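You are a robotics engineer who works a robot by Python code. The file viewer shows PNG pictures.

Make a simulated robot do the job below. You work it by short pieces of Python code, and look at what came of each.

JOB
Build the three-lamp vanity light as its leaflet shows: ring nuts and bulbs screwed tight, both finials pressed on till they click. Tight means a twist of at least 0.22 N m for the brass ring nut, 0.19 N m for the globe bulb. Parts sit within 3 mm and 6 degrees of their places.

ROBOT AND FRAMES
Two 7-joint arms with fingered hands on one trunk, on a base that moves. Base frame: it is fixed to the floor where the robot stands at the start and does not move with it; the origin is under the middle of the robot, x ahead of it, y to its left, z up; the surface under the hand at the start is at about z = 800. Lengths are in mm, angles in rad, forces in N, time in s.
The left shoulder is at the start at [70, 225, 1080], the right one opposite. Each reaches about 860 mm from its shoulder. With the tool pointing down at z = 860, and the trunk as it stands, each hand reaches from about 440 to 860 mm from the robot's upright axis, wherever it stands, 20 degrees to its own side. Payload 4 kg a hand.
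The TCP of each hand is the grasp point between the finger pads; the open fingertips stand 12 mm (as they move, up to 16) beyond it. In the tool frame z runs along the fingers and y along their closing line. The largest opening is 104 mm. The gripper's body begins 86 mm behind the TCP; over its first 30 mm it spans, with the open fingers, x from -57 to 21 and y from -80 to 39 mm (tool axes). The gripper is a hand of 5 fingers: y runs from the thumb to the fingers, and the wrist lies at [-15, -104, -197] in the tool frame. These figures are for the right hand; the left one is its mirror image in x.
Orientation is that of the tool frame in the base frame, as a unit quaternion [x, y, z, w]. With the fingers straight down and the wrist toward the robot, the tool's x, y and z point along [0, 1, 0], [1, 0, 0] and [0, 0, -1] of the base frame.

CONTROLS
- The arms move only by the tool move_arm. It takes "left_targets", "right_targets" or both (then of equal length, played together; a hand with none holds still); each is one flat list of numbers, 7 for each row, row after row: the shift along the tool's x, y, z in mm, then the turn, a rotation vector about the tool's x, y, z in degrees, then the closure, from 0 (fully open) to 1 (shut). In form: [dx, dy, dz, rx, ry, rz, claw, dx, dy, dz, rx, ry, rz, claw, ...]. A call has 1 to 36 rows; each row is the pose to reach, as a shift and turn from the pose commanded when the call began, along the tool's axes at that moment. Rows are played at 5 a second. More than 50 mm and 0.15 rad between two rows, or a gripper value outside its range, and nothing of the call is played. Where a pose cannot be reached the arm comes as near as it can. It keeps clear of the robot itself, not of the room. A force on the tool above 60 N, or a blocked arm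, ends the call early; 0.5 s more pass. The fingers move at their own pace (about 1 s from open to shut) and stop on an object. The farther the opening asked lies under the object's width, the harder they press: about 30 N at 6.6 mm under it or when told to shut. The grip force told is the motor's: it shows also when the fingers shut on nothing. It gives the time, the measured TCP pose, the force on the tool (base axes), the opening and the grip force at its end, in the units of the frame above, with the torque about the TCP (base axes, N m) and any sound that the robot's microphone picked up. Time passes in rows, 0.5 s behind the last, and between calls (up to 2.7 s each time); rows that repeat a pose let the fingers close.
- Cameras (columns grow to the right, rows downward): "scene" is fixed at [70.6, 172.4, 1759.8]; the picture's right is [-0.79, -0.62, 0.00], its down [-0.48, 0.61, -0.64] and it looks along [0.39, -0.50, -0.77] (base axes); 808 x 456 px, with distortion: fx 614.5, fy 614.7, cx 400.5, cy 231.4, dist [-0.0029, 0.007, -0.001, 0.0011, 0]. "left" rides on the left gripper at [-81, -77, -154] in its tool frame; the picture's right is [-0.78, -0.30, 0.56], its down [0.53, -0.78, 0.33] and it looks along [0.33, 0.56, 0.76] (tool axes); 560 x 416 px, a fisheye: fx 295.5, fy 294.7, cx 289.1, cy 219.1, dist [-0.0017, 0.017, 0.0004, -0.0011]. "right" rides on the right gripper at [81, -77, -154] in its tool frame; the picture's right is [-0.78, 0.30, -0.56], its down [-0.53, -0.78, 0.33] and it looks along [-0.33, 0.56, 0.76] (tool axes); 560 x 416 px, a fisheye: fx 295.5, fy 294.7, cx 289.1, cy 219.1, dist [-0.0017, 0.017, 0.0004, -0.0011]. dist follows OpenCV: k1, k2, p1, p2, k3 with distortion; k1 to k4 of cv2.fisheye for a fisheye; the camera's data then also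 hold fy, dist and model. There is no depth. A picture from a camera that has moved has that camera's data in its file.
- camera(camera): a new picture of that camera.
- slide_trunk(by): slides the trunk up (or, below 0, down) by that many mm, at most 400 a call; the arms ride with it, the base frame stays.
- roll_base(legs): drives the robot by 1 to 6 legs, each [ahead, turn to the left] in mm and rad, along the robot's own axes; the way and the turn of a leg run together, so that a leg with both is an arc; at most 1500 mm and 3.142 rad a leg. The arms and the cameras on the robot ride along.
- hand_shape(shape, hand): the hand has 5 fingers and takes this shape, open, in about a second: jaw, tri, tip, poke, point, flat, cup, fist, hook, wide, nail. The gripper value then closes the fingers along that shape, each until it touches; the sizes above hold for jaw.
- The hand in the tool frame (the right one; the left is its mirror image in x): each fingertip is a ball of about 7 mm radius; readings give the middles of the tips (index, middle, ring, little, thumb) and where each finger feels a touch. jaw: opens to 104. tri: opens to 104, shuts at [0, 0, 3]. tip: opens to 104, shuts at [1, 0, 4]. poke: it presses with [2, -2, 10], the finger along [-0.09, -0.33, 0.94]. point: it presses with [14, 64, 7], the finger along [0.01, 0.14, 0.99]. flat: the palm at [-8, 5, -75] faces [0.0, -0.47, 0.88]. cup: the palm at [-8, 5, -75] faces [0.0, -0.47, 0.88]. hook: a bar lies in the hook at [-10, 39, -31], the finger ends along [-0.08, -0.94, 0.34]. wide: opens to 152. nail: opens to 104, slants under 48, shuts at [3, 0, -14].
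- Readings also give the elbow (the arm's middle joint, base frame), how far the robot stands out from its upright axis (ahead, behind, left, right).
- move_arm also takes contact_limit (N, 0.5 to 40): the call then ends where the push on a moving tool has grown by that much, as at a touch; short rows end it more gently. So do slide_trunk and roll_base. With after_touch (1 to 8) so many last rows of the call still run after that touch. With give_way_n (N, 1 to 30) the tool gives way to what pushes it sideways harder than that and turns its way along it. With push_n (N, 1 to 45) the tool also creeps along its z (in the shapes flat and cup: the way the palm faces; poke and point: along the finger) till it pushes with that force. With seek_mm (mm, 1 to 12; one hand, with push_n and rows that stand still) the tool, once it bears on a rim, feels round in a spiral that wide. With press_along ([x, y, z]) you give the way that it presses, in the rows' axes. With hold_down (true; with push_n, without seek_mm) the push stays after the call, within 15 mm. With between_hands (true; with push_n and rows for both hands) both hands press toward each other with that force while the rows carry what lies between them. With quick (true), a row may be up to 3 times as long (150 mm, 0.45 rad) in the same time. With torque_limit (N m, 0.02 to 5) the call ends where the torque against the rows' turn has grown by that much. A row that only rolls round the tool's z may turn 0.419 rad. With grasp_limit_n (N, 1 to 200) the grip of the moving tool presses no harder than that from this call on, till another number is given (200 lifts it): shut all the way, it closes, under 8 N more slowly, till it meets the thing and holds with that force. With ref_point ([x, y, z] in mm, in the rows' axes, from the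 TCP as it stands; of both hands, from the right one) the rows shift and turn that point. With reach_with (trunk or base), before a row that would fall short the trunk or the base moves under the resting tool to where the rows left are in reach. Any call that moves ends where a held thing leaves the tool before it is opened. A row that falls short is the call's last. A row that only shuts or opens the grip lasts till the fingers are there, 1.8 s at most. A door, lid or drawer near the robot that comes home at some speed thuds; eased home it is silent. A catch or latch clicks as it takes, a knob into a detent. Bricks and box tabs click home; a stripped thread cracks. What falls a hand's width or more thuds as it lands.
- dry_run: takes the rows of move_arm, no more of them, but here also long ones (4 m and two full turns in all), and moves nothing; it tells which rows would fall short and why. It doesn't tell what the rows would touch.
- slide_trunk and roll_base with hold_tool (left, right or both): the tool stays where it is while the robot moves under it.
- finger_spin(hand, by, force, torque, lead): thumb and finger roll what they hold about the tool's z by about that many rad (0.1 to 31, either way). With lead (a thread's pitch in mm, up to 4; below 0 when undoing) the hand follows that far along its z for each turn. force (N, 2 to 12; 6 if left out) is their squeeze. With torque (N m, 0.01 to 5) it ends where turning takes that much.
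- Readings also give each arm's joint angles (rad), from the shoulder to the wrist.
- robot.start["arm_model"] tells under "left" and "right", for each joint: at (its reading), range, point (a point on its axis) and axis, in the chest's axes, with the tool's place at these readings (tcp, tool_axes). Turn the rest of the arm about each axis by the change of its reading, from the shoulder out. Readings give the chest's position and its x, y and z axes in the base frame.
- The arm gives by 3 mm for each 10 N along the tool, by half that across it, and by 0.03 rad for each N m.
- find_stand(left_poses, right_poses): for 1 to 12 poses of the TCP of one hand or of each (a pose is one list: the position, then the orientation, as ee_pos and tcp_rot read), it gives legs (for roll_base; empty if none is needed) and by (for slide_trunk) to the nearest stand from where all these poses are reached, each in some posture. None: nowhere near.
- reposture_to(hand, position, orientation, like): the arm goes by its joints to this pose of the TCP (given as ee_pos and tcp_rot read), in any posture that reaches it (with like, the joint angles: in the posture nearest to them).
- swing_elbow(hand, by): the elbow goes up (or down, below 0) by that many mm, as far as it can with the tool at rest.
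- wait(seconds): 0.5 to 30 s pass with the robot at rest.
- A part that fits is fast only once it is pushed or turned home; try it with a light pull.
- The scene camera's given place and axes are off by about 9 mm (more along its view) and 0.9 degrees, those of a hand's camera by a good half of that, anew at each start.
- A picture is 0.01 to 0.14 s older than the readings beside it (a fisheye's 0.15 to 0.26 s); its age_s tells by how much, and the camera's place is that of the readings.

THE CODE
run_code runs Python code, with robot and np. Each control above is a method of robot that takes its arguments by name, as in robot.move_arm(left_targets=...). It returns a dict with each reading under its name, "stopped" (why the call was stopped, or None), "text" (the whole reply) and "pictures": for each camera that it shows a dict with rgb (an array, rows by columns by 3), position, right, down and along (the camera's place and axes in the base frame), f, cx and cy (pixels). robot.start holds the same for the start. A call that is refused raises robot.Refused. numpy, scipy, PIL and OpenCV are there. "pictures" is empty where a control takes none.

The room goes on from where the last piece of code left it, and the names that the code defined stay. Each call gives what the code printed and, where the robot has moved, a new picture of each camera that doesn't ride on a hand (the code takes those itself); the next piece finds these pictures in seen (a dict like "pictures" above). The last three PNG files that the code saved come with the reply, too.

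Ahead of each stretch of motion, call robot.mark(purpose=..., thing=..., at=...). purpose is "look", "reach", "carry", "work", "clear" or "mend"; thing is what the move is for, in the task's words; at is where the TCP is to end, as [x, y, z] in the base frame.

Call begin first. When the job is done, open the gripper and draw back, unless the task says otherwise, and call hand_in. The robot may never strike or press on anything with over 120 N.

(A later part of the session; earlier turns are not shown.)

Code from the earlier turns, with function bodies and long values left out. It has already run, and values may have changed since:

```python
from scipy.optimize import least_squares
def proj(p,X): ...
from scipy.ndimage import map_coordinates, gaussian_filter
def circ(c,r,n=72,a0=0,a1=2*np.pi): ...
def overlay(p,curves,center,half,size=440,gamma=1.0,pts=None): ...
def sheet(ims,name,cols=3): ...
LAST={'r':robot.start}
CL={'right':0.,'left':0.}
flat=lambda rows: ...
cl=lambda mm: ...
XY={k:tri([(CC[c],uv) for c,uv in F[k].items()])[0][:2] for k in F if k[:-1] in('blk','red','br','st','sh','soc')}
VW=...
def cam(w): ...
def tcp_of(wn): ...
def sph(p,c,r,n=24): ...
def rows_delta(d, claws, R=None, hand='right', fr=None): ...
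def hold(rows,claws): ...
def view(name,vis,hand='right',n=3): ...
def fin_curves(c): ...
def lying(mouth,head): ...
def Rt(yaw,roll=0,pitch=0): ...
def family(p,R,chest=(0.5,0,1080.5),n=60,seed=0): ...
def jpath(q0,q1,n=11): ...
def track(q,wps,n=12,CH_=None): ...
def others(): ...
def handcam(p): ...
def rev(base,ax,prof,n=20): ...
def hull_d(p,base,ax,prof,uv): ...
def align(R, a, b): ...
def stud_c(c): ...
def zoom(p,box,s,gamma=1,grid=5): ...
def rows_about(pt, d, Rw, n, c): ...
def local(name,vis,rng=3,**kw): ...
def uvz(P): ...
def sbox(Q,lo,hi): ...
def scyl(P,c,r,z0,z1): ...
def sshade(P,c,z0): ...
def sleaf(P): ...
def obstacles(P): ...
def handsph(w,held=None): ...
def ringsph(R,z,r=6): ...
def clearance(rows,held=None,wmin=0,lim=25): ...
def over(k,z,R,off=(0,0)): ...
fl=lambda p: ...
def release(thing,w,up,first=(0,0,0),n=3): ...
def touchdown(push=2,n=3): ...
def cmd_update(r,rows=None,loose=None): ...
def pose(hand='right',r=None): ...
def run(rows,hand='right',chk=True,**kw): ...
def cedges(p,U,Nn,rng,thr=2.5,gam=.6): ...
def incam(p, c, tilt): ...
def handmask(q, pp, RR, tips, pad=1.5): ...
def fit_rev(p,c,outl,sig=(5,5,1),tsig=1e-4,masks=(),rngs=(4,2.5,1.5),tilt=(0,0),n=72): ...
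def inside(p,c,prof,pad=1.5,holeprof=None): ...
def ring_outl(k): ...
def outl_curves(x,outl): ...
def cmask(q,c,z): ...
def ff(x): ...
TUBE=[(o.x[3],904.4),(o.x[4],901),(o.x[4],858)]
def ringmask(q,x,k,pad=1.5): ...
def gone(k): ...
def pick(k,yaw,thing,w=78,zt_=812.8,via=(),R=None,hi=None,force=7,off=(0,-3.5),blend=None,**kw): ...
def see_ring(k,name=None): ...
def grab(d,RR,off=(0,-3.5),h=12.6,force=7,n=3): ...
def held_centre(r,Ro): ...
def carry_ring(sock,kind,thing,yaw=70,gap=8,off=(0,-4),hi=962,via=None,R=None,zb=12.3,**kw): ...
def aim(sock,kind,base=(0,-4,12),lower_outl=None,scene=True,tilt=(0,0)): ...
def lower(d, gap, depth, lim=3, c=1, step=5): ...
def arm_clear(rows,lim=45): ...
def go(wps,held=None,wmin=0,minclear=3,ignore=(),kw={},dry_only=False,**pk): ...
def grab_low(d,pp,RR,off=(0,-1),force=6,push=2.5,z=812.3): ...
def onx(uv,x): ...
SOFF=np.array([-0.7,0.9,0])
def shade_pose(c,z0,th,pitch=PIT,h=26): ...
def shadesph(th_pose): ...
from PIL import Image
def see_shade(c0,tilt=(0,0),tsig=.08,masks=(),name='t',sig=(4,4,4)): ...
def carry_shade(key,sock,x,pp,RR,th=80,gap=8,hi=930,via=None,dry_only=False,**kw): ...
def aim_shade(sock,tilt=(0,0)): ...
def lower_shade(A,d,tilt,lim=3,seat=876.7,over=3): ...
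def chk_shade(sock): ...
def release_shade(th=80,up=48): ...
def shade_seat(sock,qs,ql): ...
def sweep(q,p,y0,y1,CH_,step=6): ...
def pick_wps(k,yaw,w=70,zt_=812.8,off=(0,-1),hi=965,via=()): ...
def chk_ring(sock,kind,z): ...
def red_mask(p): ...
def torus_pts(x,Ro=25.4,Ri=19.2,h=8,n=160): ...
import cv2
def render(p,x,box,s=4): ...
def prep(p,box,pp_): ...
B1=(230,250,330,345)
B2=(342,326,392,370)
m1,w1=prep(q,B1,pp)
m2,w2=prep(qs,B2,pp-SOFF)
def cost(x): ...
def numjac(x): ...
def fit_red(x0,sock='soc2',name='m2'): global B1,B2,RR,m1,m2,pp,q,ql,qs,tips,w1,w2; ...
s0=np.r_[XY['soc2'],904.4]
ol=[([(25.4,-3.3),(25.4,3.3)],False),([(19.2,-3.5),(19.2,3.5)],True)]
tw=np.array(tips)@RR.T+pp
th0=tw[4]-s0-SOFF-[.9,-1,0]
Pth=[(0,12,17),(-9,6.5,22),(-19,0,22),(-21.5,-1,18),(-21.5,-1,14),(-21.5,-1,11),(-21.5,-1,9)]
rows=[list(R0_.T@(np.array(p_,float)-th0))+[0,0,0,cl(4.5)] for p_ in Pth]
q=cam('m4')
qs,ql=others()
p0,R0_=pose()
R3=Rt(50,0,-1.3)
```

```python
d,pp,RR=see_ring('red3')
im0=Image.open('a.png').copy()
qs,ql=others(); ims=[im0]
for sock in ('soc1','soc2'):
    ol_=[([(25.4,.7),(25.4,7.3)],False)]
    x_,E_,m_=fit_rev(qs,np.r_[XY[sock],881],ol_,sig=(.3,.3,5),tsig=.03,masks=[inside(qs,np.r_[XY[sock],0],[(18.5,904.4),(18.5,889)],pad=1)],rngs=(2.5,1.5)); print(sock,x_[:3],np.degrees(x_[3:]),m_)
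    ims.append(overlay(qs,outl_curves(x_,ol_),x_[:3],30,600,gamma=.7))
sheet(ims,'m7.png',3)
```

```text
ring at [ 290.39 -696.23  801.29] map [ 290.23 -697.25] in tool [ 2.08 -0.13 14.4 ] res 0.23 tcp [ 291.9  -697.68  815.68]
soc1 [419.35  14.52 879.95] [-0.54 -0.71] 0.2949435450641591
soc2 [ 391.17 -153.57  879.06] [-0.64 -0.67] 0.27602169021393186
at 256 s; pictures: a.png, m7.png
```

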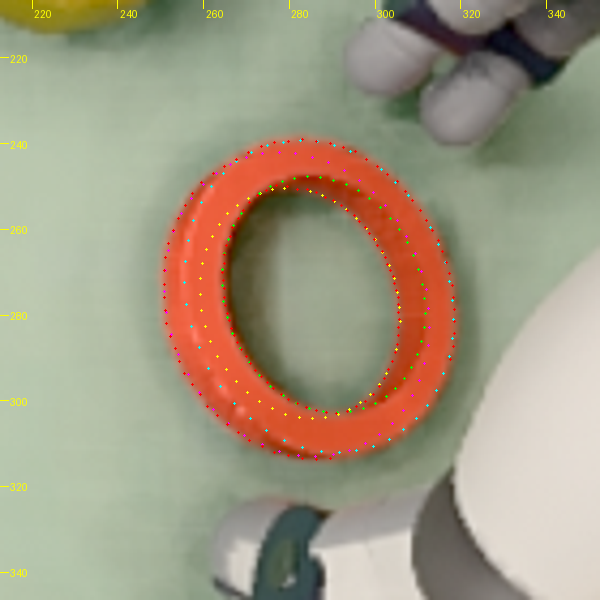

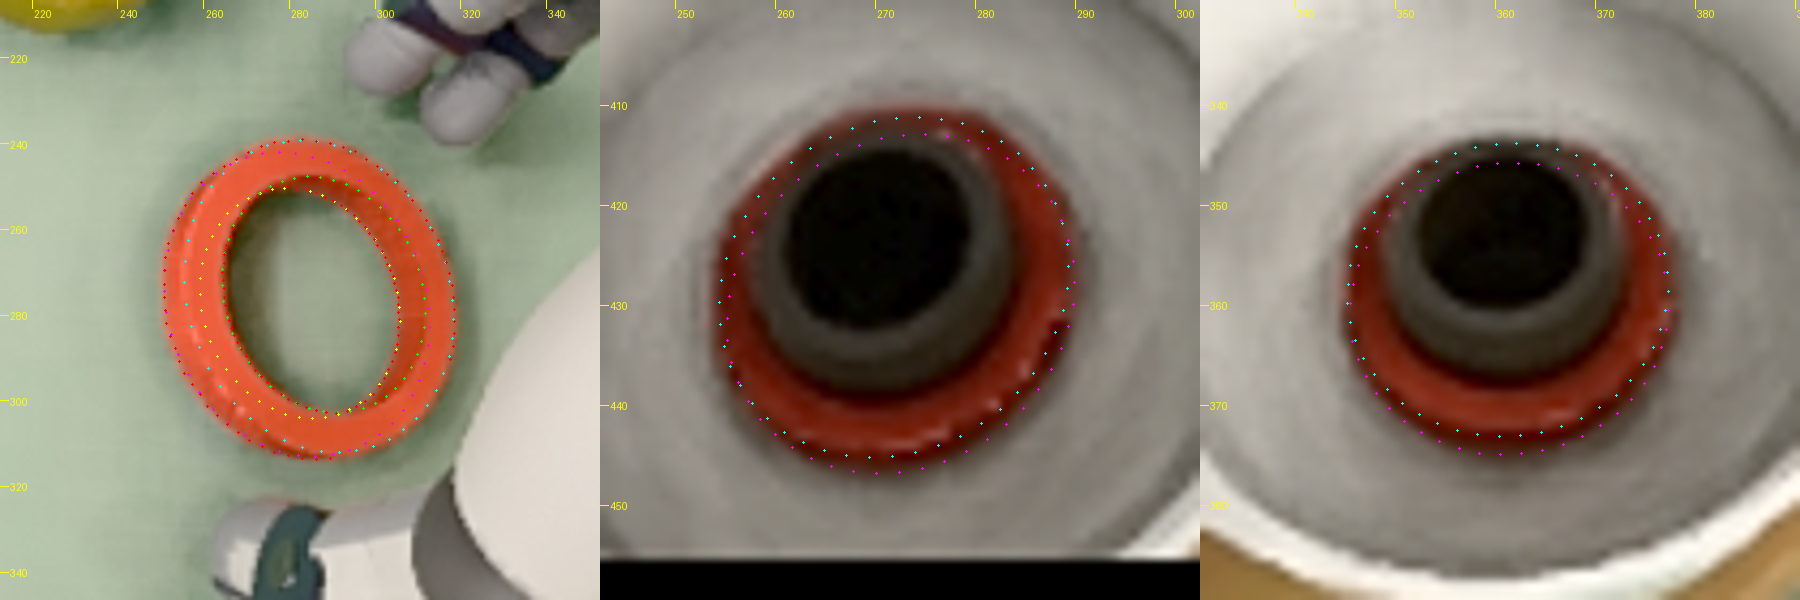

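```python
view('r3',[]); Image.fromarray(VW['r3']['p']['rgb']).resize((1120,832),Image.BICUBIC).save('r3.png')
r=grab_low(d,pp,RR,push=4,force=5.5,z=812.6)
```

```text
t 256.6 stopped: None | pos [ 290.9 -695.5  810.7] yaw 50.1 z [ 0.01  0.01 -1.  ] | F [-1.7, -0.6, 0.0] T [-0.01, 0.0, -0.03] | open 67.1 grip 0.1
    right_fingertips: [[8.5, 41.8, 4.4], [-8.0, 42.1, 2.2], [-24.2, -6.2, -54.5], [-35.0, -7.9, -62.3], [-0.7, -43.9, 2.4]]
    right joints allow a turn about the tool's z of: [0.0, -0.524]
t 257.3 stopped: None | pos [ 291.  -695.2  811.2] yaw 50.1 z [ 0.01  0.01 -1.  ] | F [0.3, 0.9, 1.4] T [-0.03, 0.06, -0.01] | open 70.9 grip 0.1
    right_fingertips: [[8.5, 41.8, 4.4], [-8.0, 42.1, 2.2], [-24.2, -6.2, -54.5], [-35.0, -7.9, -62.3], [0.0, -42.8, 3.5]]
    right_touch: [-, -, -, -, [3.4, -49.8, 11.2]]
    right hand out of reach, approached as far as the arm can: row 1 (row 1: joint 5 at its end (1 is at the shoulder); short by 0.0 mm and 0.0 rad)
    right joints allow a turn about the tool's z of: [0.0, -0.349]
t 257.8 stopped: None | pos [ 292.7 -696.1  812.2] yaw 49.9 z [ 0.01  0.01 -1.  ] | F [-0.5, -0.8, 1.8] T [-0.06, 0.09, -0.01] | open 71.6 grip 0.1
    right_fingertips: [[8.5, 41.8, 4.4], [-8.0, 42.1, 2.2], [-24.2, -6.2, -54.5], [-35.0, -7.9, -62.3], [0.0, -42.8, 3.5]]
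    right_touch: [-, -, -, -, [3.8, -48.7, 11.5]]
at 258 s; pictures: scene, r3.png
```

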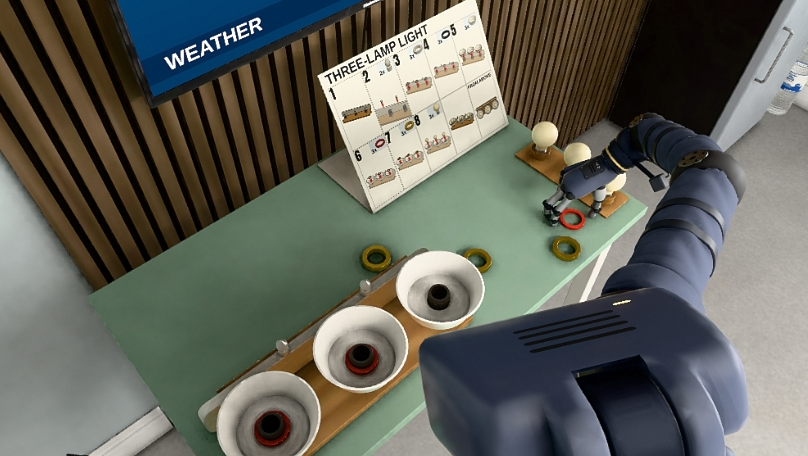

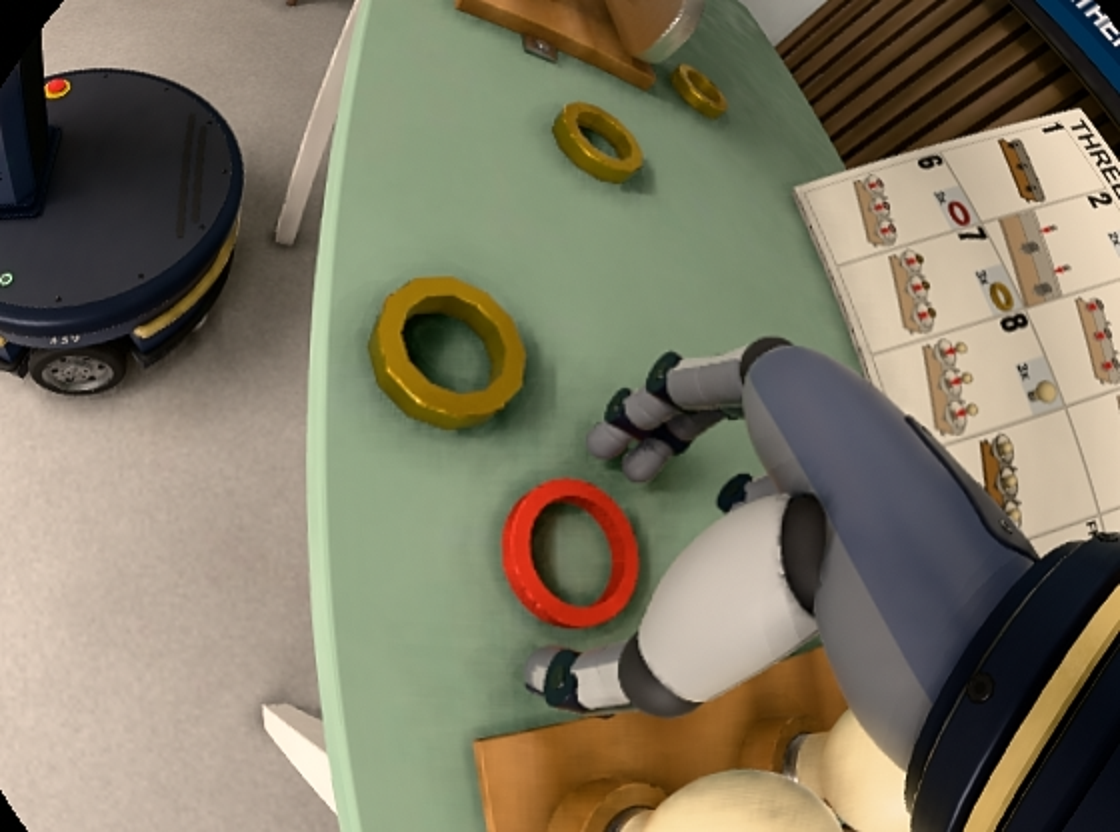

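```python
CL['right']=cl(70); print(pose()[0],LAST['r']['right_joint angles'])
for rows in ([[0,0,0,0,0,0,1]]*3,[[0,0,1,0,0,0,1]]*3,[[0,0,1,0,0,3,1]]*3,[[0,0,-20,0,0,0,1],[0,0,-60,0,0,0,1],[0,0,-100,0,0,0,1],[0,0,-140,0,0,0,1]]):
    print(robot.dry_run(right_targets=flat(np.array(rows,float)))['text'].split('\n')[0])
CH=np.array(LAST['r']['chest position']); p0,R0_=pose()
for yaw in (50,45,40,30): track(LAST['r']['right_joint angles'],[(p0,yaw),(p0+[0,0,140],yaw)])
```

```text
[ 290.52 -694.99  811.2 ] [0.747, 1.522, -1.56, 0.73, 2.876, -1.311, -2.114]
every row is in reach
every row is in reach
every row is in reach
every row is in reach
True [ 291. -695.  811.] [ 0.47  1.54 -1.26  0.76  2.83 -1.29 -2.09] elbow [  89. -554. 1157.] wrist [ 235. -785. 1008.]
True [ 291. -695.  951.] [ 0.54  1.79 -1.08  0.97  2.7  -1.41 -1.87] elbow [  49. -550. 1234.] wrist [ 235. -785. 1149.]
False [ 291. -695.  811.] [-0.72  1.55 -0.05  0.82  2.83 -1.22 -2.02] elbow [  79. -555. 1161.] wrist [ 228. -780. 1008.]
True [ 291. -695.  951.] [-1.09  1.33  1.19  1.02  2.08 -1.57 -1.55] elbow [  18. -549. 1146.] wrist [ 227. -779. 1148.]
True [ 291. -695.  811.] [-1.    1.45  0.42  0.89  2.62 -1.18 -1.86] elbow [  52. -553. 1148.] wrist [ 220. -774. 1009.]
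True [ 291. -695.  951.] [-1.12  1.29  1.23  1.08  2.06 -1.52 -1.46] elbow [   7. -547. 1144.] wrist [ 220. -774. 1148.]
True [ 291. -695.  811.] [-1.12  1.35  0.66  1.01  2.48 -1.06 -1.65] elbow [  22. -549. 1141.] wrist [ 208. -760. 1008.]
True [ 291. -695.  951.] [-1.12  1.22  1.27  1.18  2.   -1.42 -1.27] elbow [ -13. -541. 1135.] wrist [ 207. -760. 1148.]
at 258 s; pictures: scene
```

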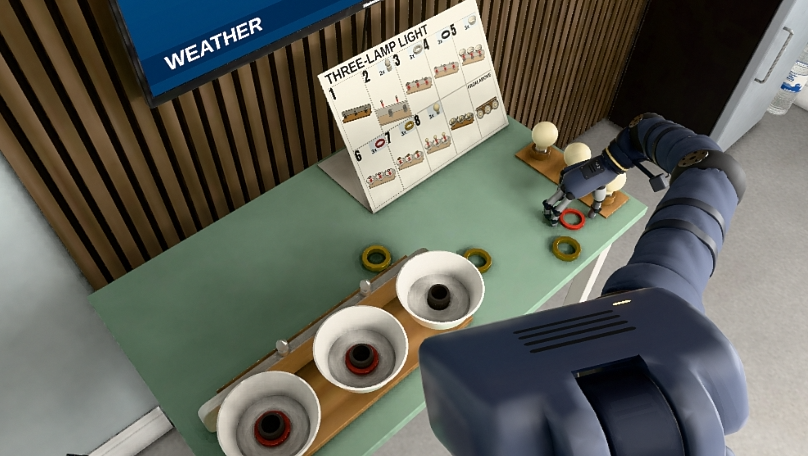

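```python
r=run([[0,0,1.2,0,0,0,1]]*4,grasp_limit_n=5.5)
```

```text
t 259.2 stopped: None | pos [ 292.4 -695.6  811.5] yaw 49.9 z [ 0.01  0.01 -1.  ] | F [0.5, -0.7, 5.5] T [-0.13, 0.1, -0.02] | open 46.7 grip 5.7
    right_fingertips: [[9.3, 28.1, 4.3], [-8.8, 27.3, 4.0], [-24.2, -6.2, -54.5], [-35.0, -7.9, -62.3], [0.2, -35.1, 2.7]]
    right_touch: [[7.4, 22.6, 5.2], [-6.7, 21.4, 4.8], -, -, [2.9, -36.4, 10.1]]
    right joints allow a turn about the tool's z of: [0.0, -0.349]
at 259 s; pictures: scene
```

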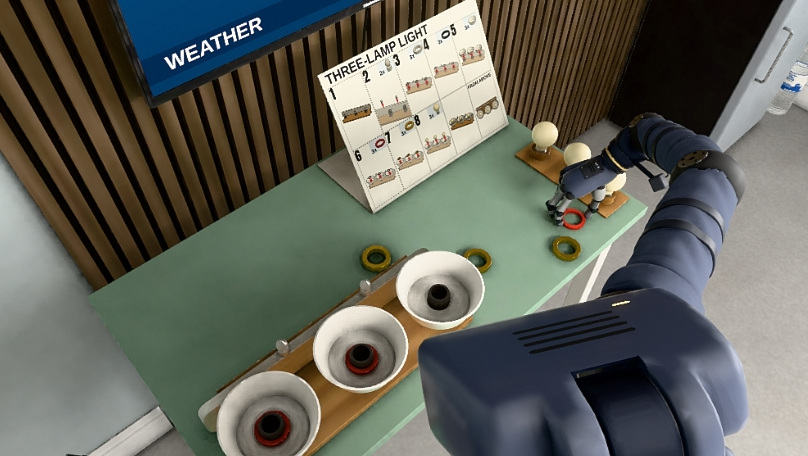

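```python
r=carry_ring('soc3','red','red ring',R=Rt(68,0,-1),off=(0,-3),zb=11,hi=966,ease=(3,3),gap=6)
```

```text
17 rows; clearance {'soc3': (3.6, 17, [-0.0, -19.0, 7.0]), 'sh3': (20.1, 17, [9.0, 43.0, -20.0])} arm {} elbow to [  85. -547. 1251.] [ 0.05  1.8  -0.43  2.15  2.21 -0.68 -1.08]
t 263.2 stopped: None | pos [ 365.  -319.8  922.9] yaw 68.0 z [ 0.01  0.02 -1.  ] | F [0.1, -0.3, 0.4] T [0.01, 0.02, 0.0] | open 44.4 grip 5.2
    right_fingertips: [[9.0, 27.0, 4.4], [-8.8, 27.3, 4.0], [-25.5, -5.7, -63.5], [-36.4, -5.8, -69.7], [0.3, -33.5, 3.3]]
    right_touch: [[6.9, 21.8, 5.3], [-7.6, 22.3, 5.7], -, -, [0.7, -27.7, 3.7]]
    right joints allow a turn about the tool's z of: [0.349, -2.967]
   q [0.492, 1.686, -0.789, 2.149, 2.056, -0.803, -0.969] elbow [69.5, -555.1, 1211.5]
at 263 s; pictures: scene
```

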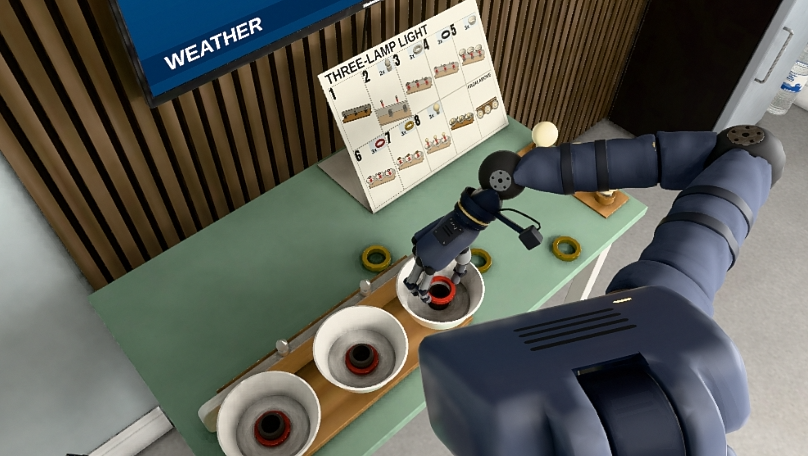

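```python
A=aim('soc3','red',base=(0,-3,10.5),lower_outl=881)
```

```text
tcp [ 364.92 -319.33  922.81] ring [ 361.58 -321.06  912.86] tilt [-0.41  0.8 ] res 0.17 in tool [ 2.44 -3.04  9.9 ]
  socket-ring by tube [ 2.68 -0.45] along 2.3 across -1.4 res 0.19 n 39
  socket-ring by hole [ 2.42 -0.32] along 2.1 across -1.2 res 0.10 n 40
  socket-ring by map [0.95 0.11] along 0.9 across -0.3 res 0.00 n 0
  socket-ring by scene [ 1.67 -2.12] along 0.7 across -2.6 res 0.18 n 101
at 263 s; pictures: a.png
```

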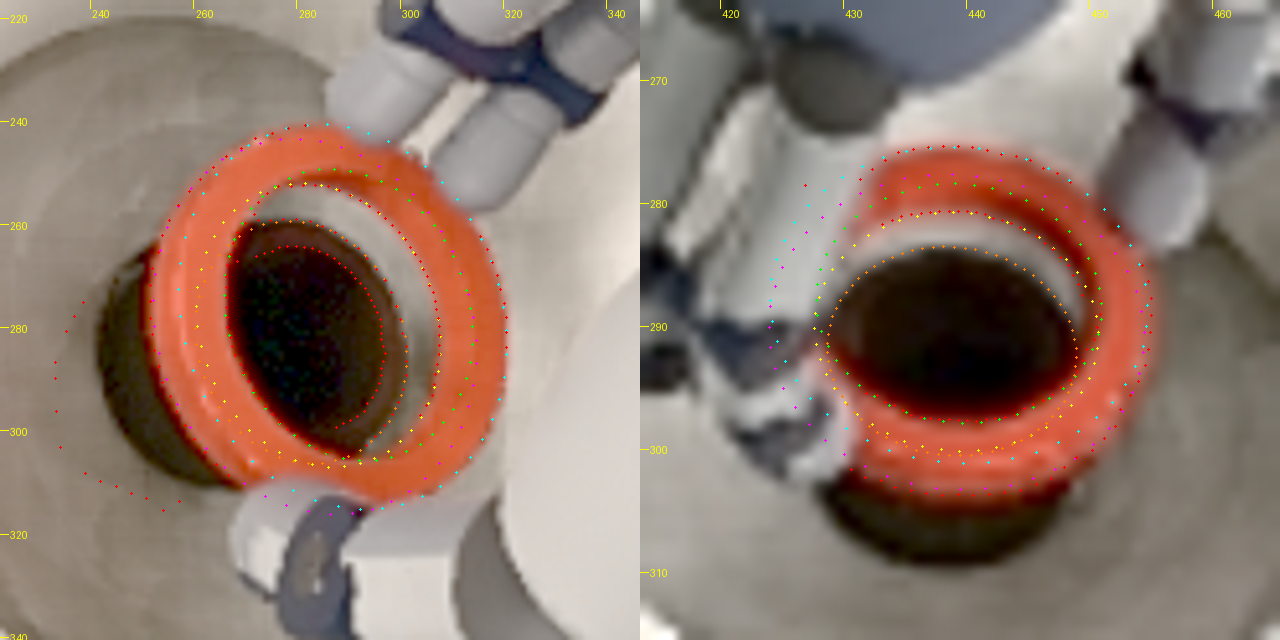

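```python
robot.mark(purpose='carry',thing='red ring',at=fl(np.r_[XY['soc3'],892.5]))
r=lower((1.7,-0.9),7.5,30.5,lim=3)
```

```text
t 264.9 stopped: stopped in row 6 (right hand): the held thing left the tool; the commanded pose is now the measured one | pos [ 367.7 -322.6  914.1] yaw 68.2 z [ 0.01  0.01 -1.  ] | F [0.2, -4.3, 0.9] T [-0.02, 0.04, 0.03] | open 33.5 grip 5.3
    right_fingertips: [[7.9, 19.2, 3.5], [-8.7, 20.3, 2.6], [-26.7, -5.0, -65.5], [-36.4, -5.8, -69.7], [0.0, -27.2, 3.0]]
    right_touch: [-, -, -, -, [1.0, -22.5, 5.4]]
    right joints allow a turn about the tool's z of: [0.349, -2.967]
    stopped in row 6 (right hand): the held thing left the tool; the commanded pose is now the measured one
at 265 s; pictures: scene
```

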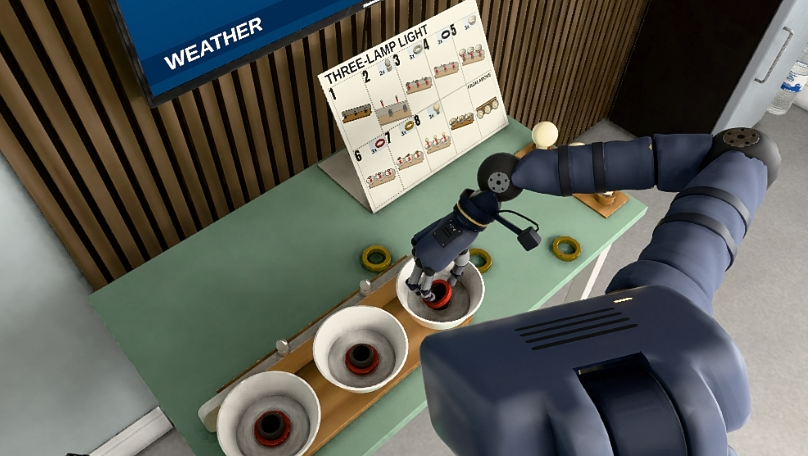

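```python
s0=np.r_[XY['soc3'],904.4]
view('m4',[]); q=cam('m4'); pp,RR=tcp_of('m4'); qs,ql=others()
tips=LAST['r']['right_fingertips']; hm=handmask(q,pp,RR,tips,pad=2.5)
for tx in (-5,-20):
    x,E,m_=fit_rev(q,s0+SOFF+[1,0,2],ol,sig=(4,4,4),tsig=.2,masks=[hm],rngs=(6,4,3,2,1.5),tilt=(np.radians(tx),0.1),n=120)
    print(x[:3]-s0-SOFF,np.degrees(x[3:]),round(m_,2))
tw=np.array(tips)@RR.T+pp; print(tw[[0,1,4]]-s0-SOFF)
sheet([overlay(q,outl_curves(x,ol)+[circ(s0+SOFF,13.3)],x[:3],55,800,gamma=.5,pts=E),overlay(qs,[c_-SOFF for c_ in outl_curves(x,ol)],s0,32,800,gamma=.6)],'m8.png',2)
```

```text
[-0.29 -0.86  3.88] [-7.58 -4.27] 0.43
[3.69 1.71 3.92] [-15.23   6.57] 0.49
[[  4.4   19.79   6.92]
 [ 20.21  14.62   7.85]
 [ -5.55 -26.22   6.75]]
at 268 s; pictures: m8.png
```

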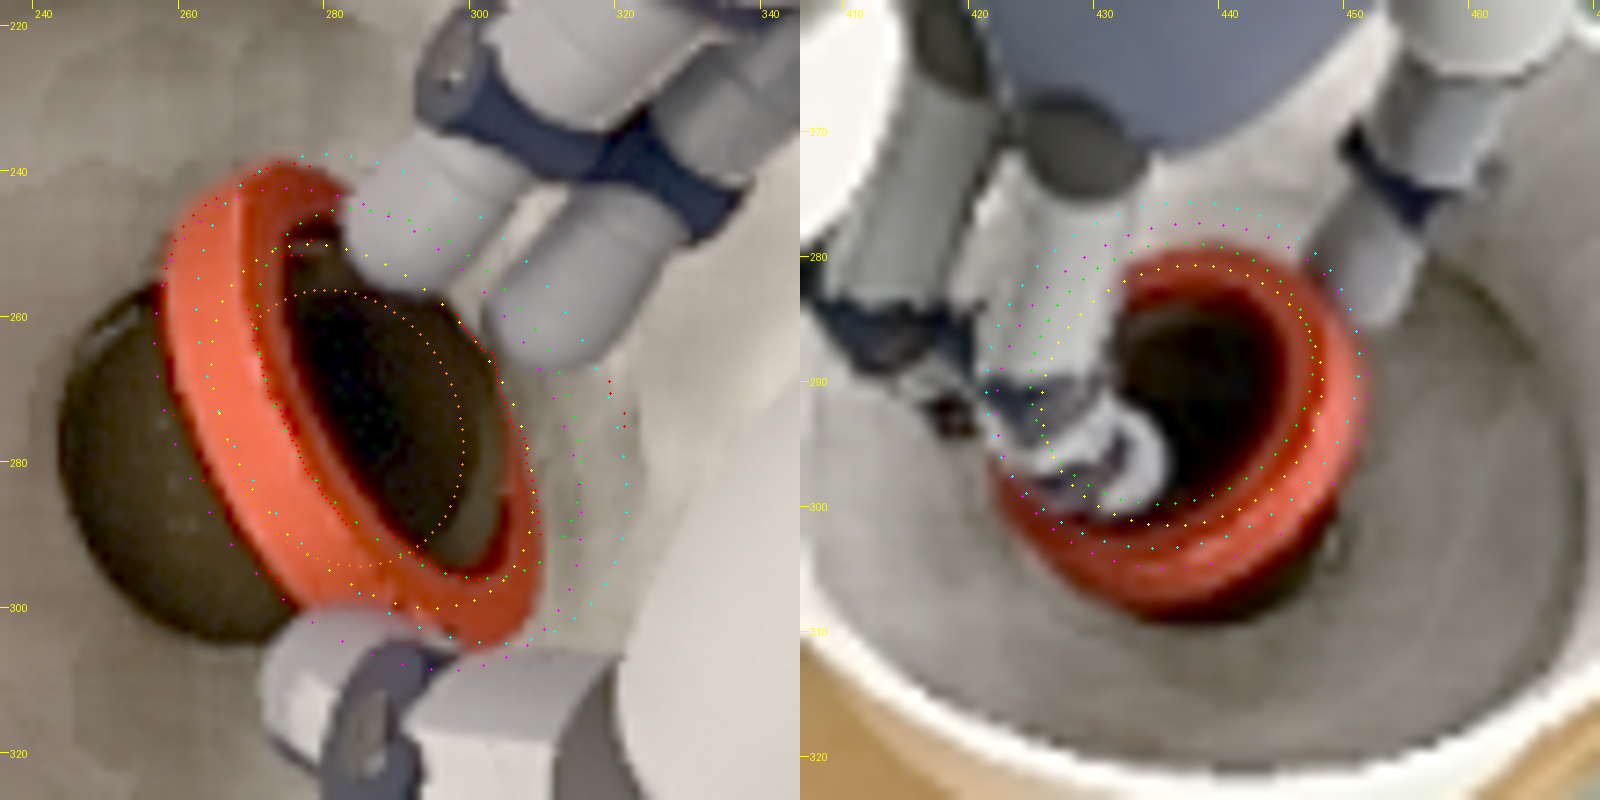

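```python
skm=inside(q,np.r_[XY['soc3'],0]+SOFF+[1,-.5,0],[(17,904.4),(18.5,901),(18.5,885)],pad=1.5)
def far_mask(uv): return skm(uv)&(uv[:,0]>283)&(uv[:,1]<290)
for t0 in ((-20,25),(-25,20),(-15,30)):
    x,E,m_=fit_rev(q,s0+SOFF+[3,2,1],ol,sig=(4,4,4),tsig=.3,masks=[hm,lambda uv:(uv[:,0]>288)&(uv[:,1]<283)],rngs=(6,4,3,2,1.5),tilt=np.radians(t0),n=120)
    print(x[:3]-s0-SOFF,np.degrees(x[3:]),round(m_,2))
xh,Eh,mh=fit_rev(q,np.r_[XY['soc3'],0]+SOFF,[(TUBE[:2]+[(18.5,881)],False)],sig=(3,3,.01),masks=[hm,lambda uv:(uv[:,0]>257)&(uv[:,0]<296)],rngs=(3,2,1.5)); print('socket',xh[:2]-XY['soc3']-SOFF[:2],mh)
sheet([overlay(q,outl_curves(x,ol)+[circ(s0+SOFF,13.3)],x[:3],55,800,gamma=.5,pts=E),overlay(qs,[c_-SOFF for c_ in outl_curves(x,ol)],s0,32,800,gamma=.6)],'m8.png',2)
```

```text
[-3.26 -2.84 12.01] [-20.73  22.56] 0.17
[-2.12 -2.14 12.25] [-19.45  18.72] 0.16
[-3.16 -2.63 11.53] [-20.5   23.03] 0.19
socket [-1.04  2.25] 0.4697554840279178
at 268 s; pictures: m8.png
```

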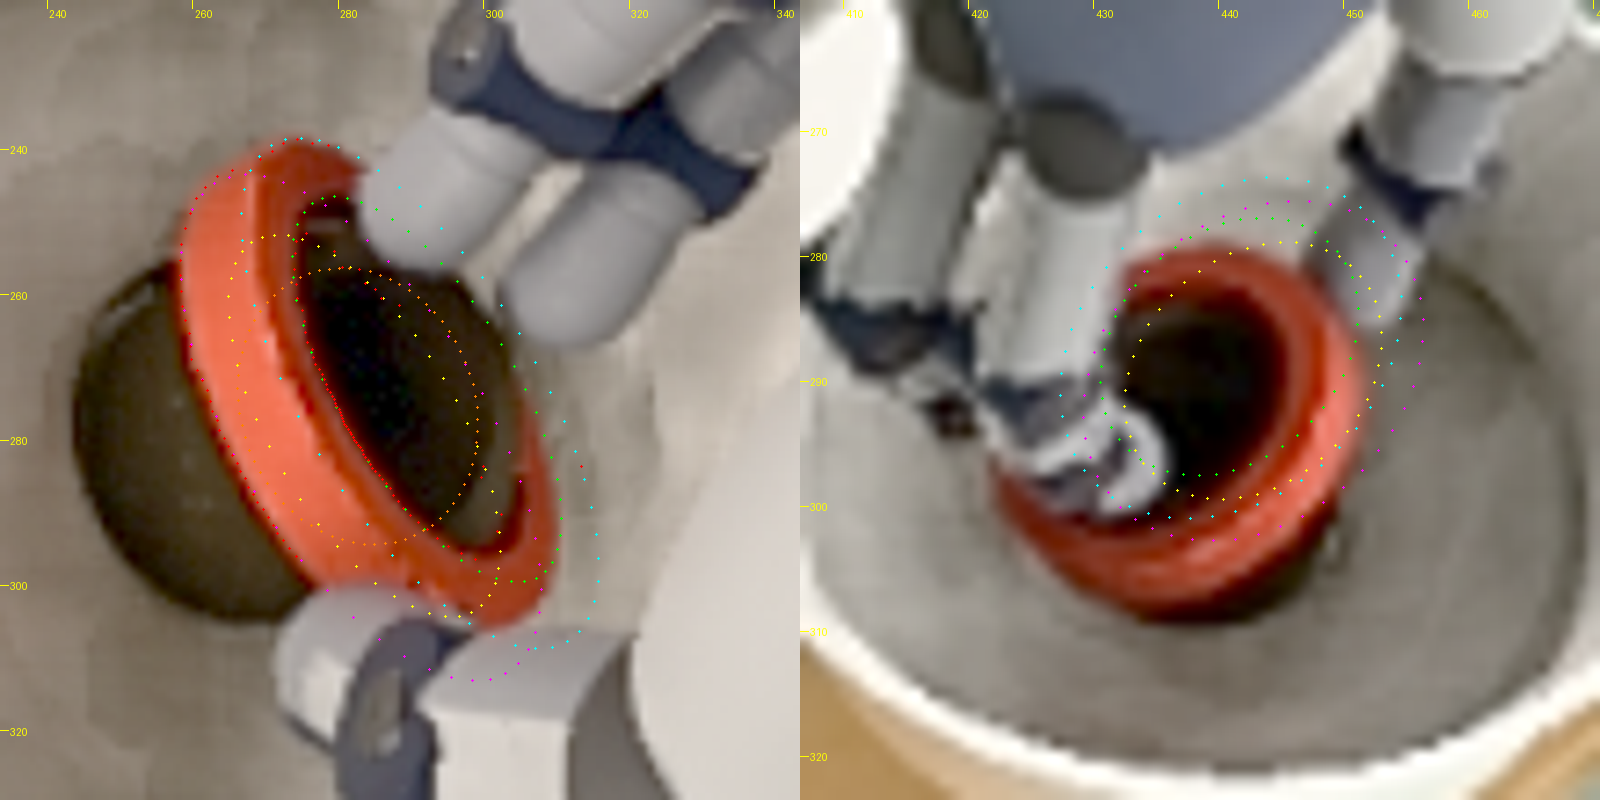

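```python
def vis_render(p,x,box,sc,s=4):
    # ring minus the parts hidden behind the socket
    T=torus_pts(x,n=60); U=np.array([proj(p,t) for t in T]); U=((U+.5-np.array(box[:2]))*s-.5)
    H,W=(box[3]-box[1])*s,(box[2]-box[0])*s; far=np.zeros((H,W),np.uint8); near=far.copy(); sk=far.copy()
    cpos=np.array(p['position']); dv=(sc[:2]-cpos[:2]); 
    Us=np.vstack([proj(p,circ(np.r_[sc[:2],z],r_,40)) for r_,z in TUBE[:2]+[(18.5,881)]]); Us=(Us+.5-np.array(box[:2]))*s-.5
    cv2.fillConvexPoly(sk,cv2.convexHull(np.round(Us*16).astype(np.int32)),255,cv2.LINE_AA,4)
    for j in range(60):
        c_=T[:,j].mean(0); hull=cv2.convexHull(np.round(np.vstack([U[:,j],U[:,(j+1)%60]])*16).astype(np.int32))
        cv2.fillConvexPoly(far if ((c_[:2]-sc[:2])@dv>0 and c_[2]<906) else near,hull,255,cv2.LINE_AA,4)
    im=np.maximum(near,(far*(1-sk/255.)).astype(np.uint8))
    return cv2.resize(im.astype(np.float32)/255,(box[2]-box[0],box[3]-box[1]),interpolation=cv2.INTER_AREA)
def cost(x):
    xs=x.copy(); xs[:3]-=SOFF
    return np.r_[(gaussian_filter(vis_render(q,x,B1,s0+SOFF)-m1,.8)*w1).ravel(),2*(gaussian_filter(vis_render(qs,xs,B2,s0)-m2,.6)*w2).ravel()]
B1=(235,220,335,320); B2=(412,268,462,318)
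m1,w1=prep(q,B1,pp); m2,w2=prep(qs,B2,pp-SOFF)
o=least_squares(cost,np.r_[s0+SOFF+[2,2,1],np.radians([-20,22])],numjac,x_scale=[1,1,1,.04,.04],loss='soft_l1',f_scale=.3,max_nfev=30); x=o.x
print(x[:3]-s0-SOFF,np.degrees(x[3:]),o.cost)
Tf=torus_pts(x,n=180).reshape(-1,3); rad=np.hypot(*(Tf[:,:2]-(s0+SOFF)[:2]).T)
dz=np.maximum(np.maximum(rad-18.5,13.3-rad),Tf[:,2]-904.4); print('gap',dz.min(),Tf[dz.argmin()]-s0-SOFF,'top',Tf[Tf[:,2].argmax()]-s0-SOFF,'low',Tf[Tf[:,2].argmin()]-s0-SOFF)
print([round(np.linalg.norm(Tf-t,axis=1).min()-7.5,1) for t in tw[[0,1,4]]])
sheet([overlay(q,outl_curves(x,ol)+[circ(s0+SOFF,13.3)],x[:3],55,800,gamma=.5),overlay(qs,[c_-SOFF for c_ in outl_curves(x,ol)],s0,32,800,gamma=.6)],'m8.png',2)
```

```text
[ 2.74  3.14 -2.2 ] [-20.06  22.92] 140.47320298569952
gap -0.9467133965973105 [  8.24 -15.5   -1.13] top [-11.46  -9.75  13.71] low [ 16.94  16.03 -18.12]
[np.float64(4.8), np.float64(9.2), np.float64(-1.2)]
at 268 s; pictures: m8.png
```

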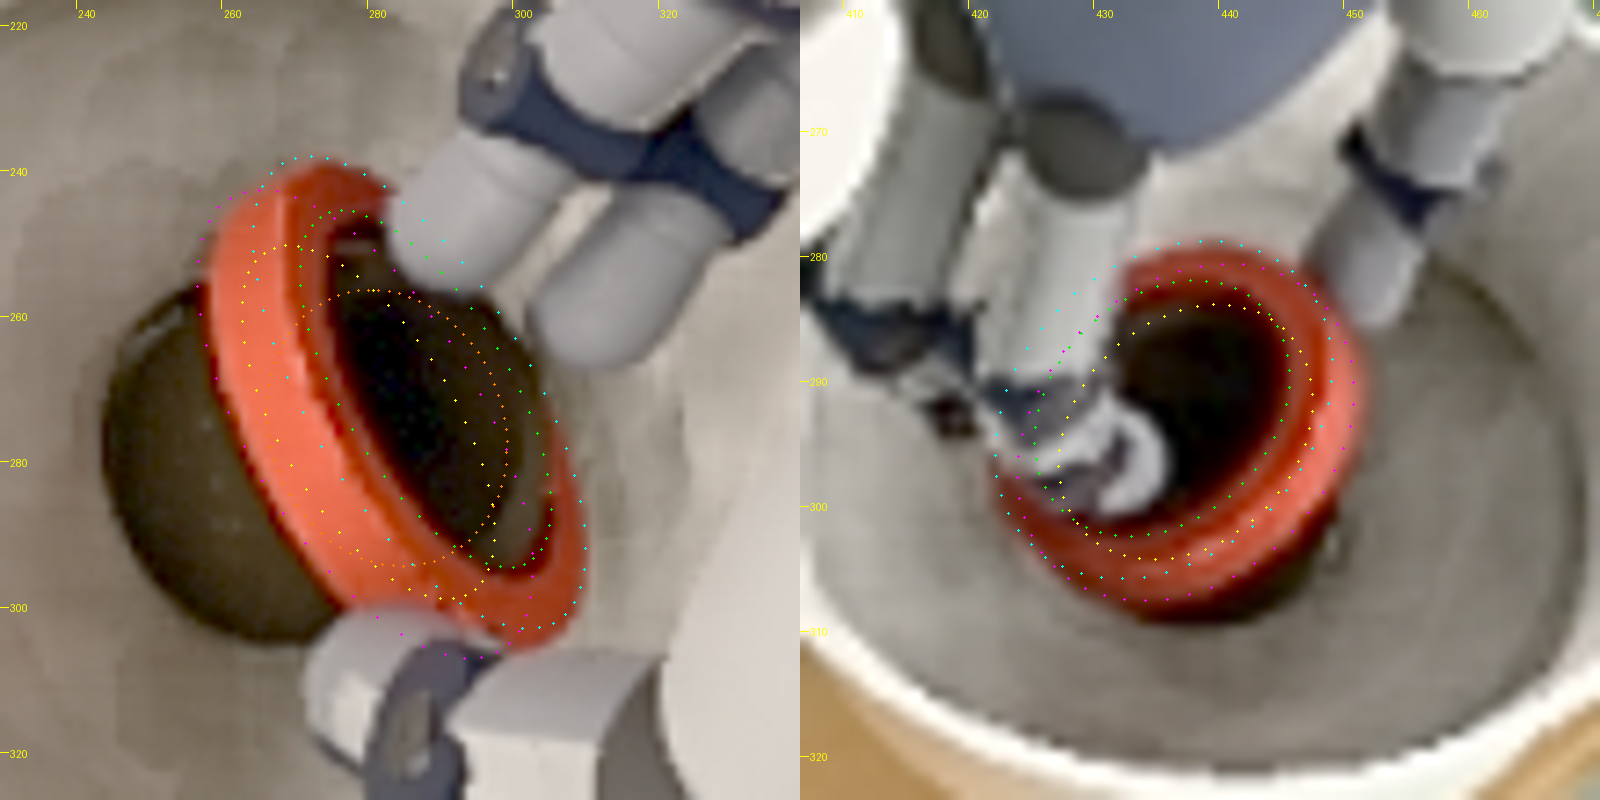

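```python
p0,R0_=pose(); it=np.array([8.8,24,4.]); cur=pp+RR@it-s0-SOFF; print('index',cur,p0,pp)
e_=np.array([np.cos(np.radians(214)),np.sin(np.radians(214)),0])
Pi=[cur+[-1,-3,3],np.array([2,11,15.]),e_*0+[0,2,15],e_*4+[0,0,13.5],e_*8+[0,0,12],e_*11.5+[0,0,11],e_*14.5+[0,0,10]]
rows=[list(R0_.T@(p_-cur))+[0,0,0,cl(34)] for p_ in Pi]
print(clearance(np.array(rows)))
robot.mark(purpose='mend',thing='red ring',at=fl(p0+Pi[-1]-cur))
r=run(rows[:2])
p1,_=pose(); rows=[list(R0_.T@(p_-Pi[1]))+[0,0,0,cl(34)] for p_ in Pi[2:]]
r=run(rows,contact_limit=4)
```

```text
index [ 5.36 24.59  6.49] [ 367.38 -321.51  914.44] [ 367.09 -321.97  914.55]
{'soc3': (np.float64(0.3), 1, [0.0, -24.0, 3.0]), 'sh3': (np.float64(-2.2), 7, [0.0, -24.0, 3.0])}
t 268.8 stopped: None | pos [ 363.8 -335.2  922.8] yaw 68.2 z [ 0.    0.02 -1.  ] | F [0.2, 0.2, -0.4] T [-0.04, 0.01, 0.01] | open 32.1 grip 0.1
    right_fingertips: [[8.3, 24.5, 4.2], [-8.7, 24.2, 4.4], [-24.7, -7.5, -57.0], [-36.0, -8.5, -62.5], [0.6, -25.3, 3.4]]
    right joints allow a turn about the tool's z of: [0.524, -2.793]
t 270.4 stopped: None | pos [ 349.1 -354.3  918.1] yaw 68.2 z [ 0.01  0.01 -1.  ] | F [0.1, 1.5, 1.6] T [-0.02, -0.01, 0.0] | open 32.0 grip 0.1
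    right_fingertips: [[8.3, 24.5, 4.2], [-8.7, 24.2, 4.4], [-25.5, -7.3, -55.1], [-35.6, -8.0, -62.2], [-0.5, -23.8, 3.1]]
    right_touch: [-, [-10.4, 19.8, 9.3], -, -, [2.6, -32.1, 6.6]]
    right joints allow a turn about the tool's z of: [0.524, -2.793]
at 270 s; pictures: scene
```

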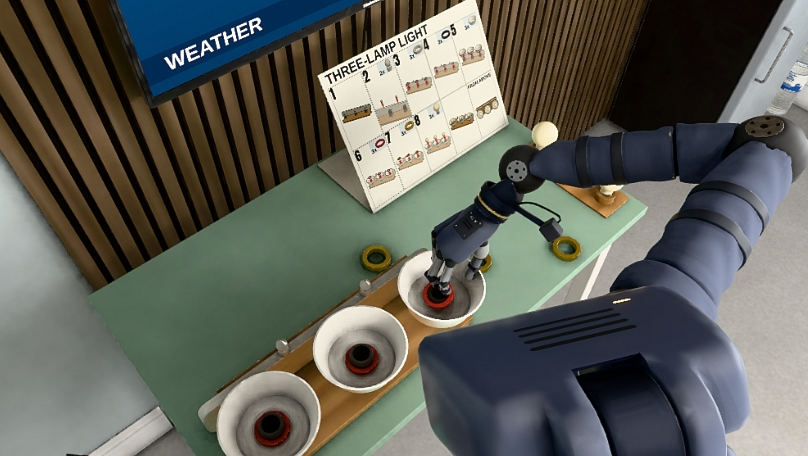

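```python
view('m4',[]); q=cam('m4'); pp,RR=tcp_of('m4'); qs,ql=others()
sheet([overlay(q,[circ(s0+SOFF,17),circ(s0+SOFF,13.3),circ(s0+SOFF+[0,0,-15.5],25.4)],s0,65,700,gamma=.6),overlay(qs,[circ(s0,17),circ(s0+[0,0,-15.5],25.4)],s0,32,700,gamma=.6)],'m9.png',2)
```

```text
at 270 s; pictures: m9.png
```

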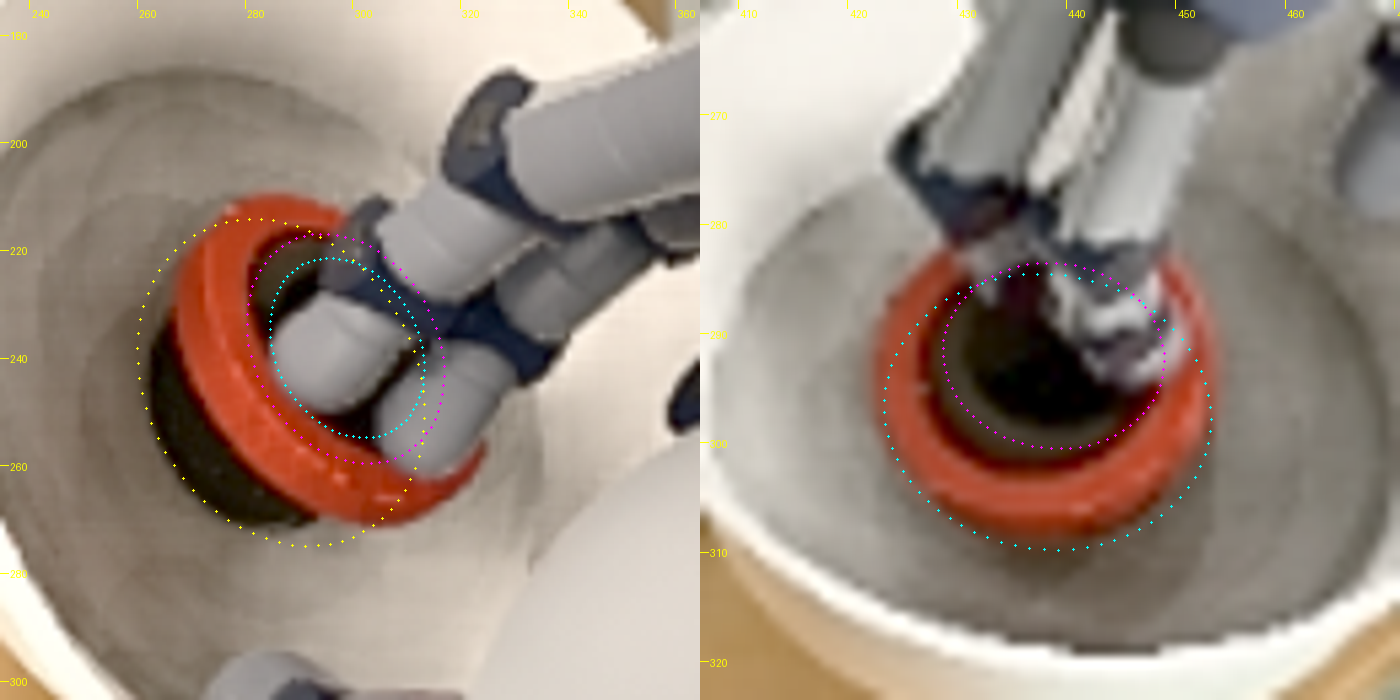

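```python
tips=LAST['r']['right_fingertips']; tw=np.array(tips)@RR.T+pp; print(tw[[0,1,4]]-s0-SOFF)
def fit2(x0,B1_=None):
    global B1,B2,m1,w1,m2,w2
    u=proj(q,x0[:3])[0].round().astype(int); B1=(u[0]-52,u[1]-52,u[0]+52,u[1]+52)
    u=proj(qs,x0[:3])[0].round().astype(int); B2=(u[0]-25,u[1]-25,u[0]+25,min(456,u[1]+25))
    m1,w1=prep(q,B1,pp); m2,w2=prep(qs,B2,pp-SOFF)
    o=least_squares(cost,x0,numjac,x_scale=[1,1,1,.04,.04],loss='soft_l1',f_scale=.3,max_nfev=30); x=o.x
    print(x[:3]-s0-SOFF,np.degrees(x[3:]),o.cost)
    Tf=torus_pts(x,n=180).reshape(-1,3); rad=np.hypot(*(Tf[:,:2]-(s0+SOFF)[:2]).T)
    dz=np.maximum(np.maximum(rad-18.5,13.3-rad),Tf[:,2]-904.4); print('gap',dz.min(),Tf[dz.argmin()]-s0-SOFF,'top',Tf[Tf[:,2].argmax()]-s0-SOFF,'low',Tf[Tf[:,2].argmin()]-s0-SOFF)
    print([round(np.linalg.norm(Tf-t,axis=1).min()-7.5,1) for t in tw[[0,1,4]]])
    sheet([overlay(q,outl_curves(x,ol)+[circ(s0+SOFF,13.3)],x[:3],55,800,gamma=.5),overlay(qs,[c_-SOFF for c_ in outl_curves(x,ol)],s0,32,800,gamma=.6)],'m8.png',2)
    return x
x=fit2(np.r_[s0+SOFF+[0,0,0],np.radians([-8,8])])
```

```text
[[-11.5   -6.88  10.18]
 [  4.16 -13.5    9.99]
 [-21.35 -54.99  10.44]]
[-0.1   0.02 -3.71] [-12.33   4.35] 149.47322758198916
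gap -0.5347409150293174 [  6.69  16.67 -11.17] top [ -8.   -21.64   5.75] low [  7.8   21.68 -13.17]
[np.float64(0.9), np.float64(0.1), np.float64(27.9)]
at 270 s; pictures: m8.png
```

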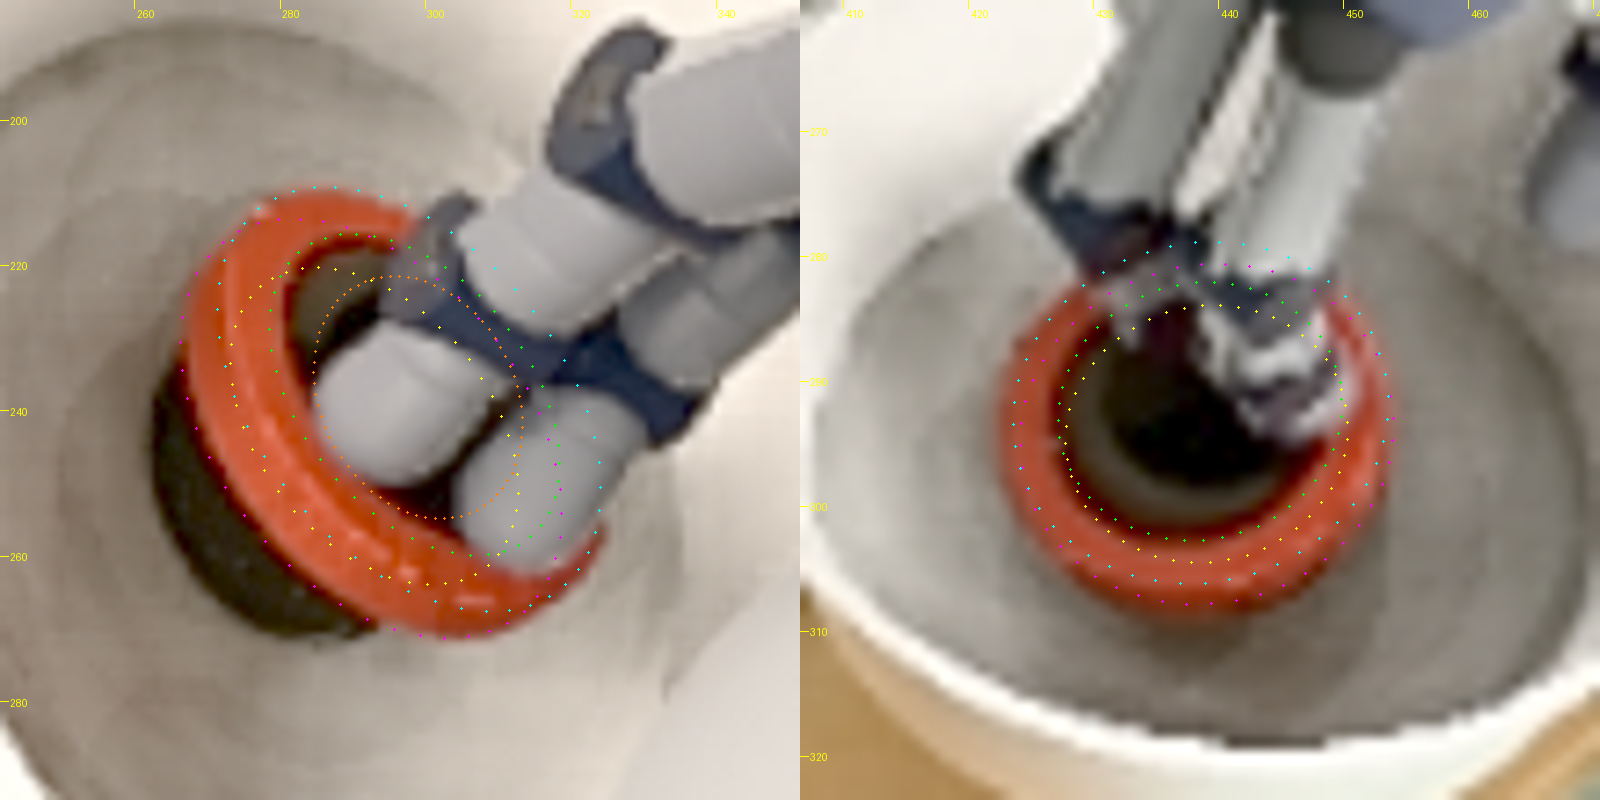

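```python
p0,R0_=pose(); cur=pp-s0-SOFF; print(cur,p0-pp)
P=[((-10.5,-26,19.5),22),((-5.5,-15.5,20.5),6),((-4.3,-12.7,19),4.5),((-4.3,-12.7,16),4.5),((-4.3,-12.7,13),4.5),((-4.3,-12.7,11),4.5)]
rows=[list(R0_.T@(np.array(p_)-cur))+[0,0,0,cl(w_)] for p_,w_ in P]
print(clearance(np.array(rows)))
robot.mark(purpose='mend',thing='red ring',at=fl(p0+np.array(P[-1][0])-cur))
r=run(rows,contact_limit=5)
```

```text
[-12.96 -32.77  13.96] [ 0.04 -0.65 -0.58]
{'soc3': (np.float64(-1.0), 6, [-9.0, 9.0, 4.0]), 'sh3': (np.float64(5.9), 1, [0.0, -18.0, 3.0])}
t 272.6 stopped: None | pos [ 359.5 -333.8  914.9] yaw 68.0 z [ 0.01  0.01 -1.  ] | F [-0.9, -0.4, 0.5] T [0.02, 0.02, 0.02] | open 4.0 grip 0.0
    right_fingertips: [[9.3, 8.9, 5.0], [-9.3, 8.6, 2.8], [-24.8, -6.5, -56.8], [-35.9, -8.1, -62.5], [-0.1, -8.5, 2.7]]
    right_touch: [[13.2, 8.9, 12.6], -, -, -, -]
    right joints allow a turn about the tool's z of: [0.349, -2.793]
at 273 s; pictures: scene
```

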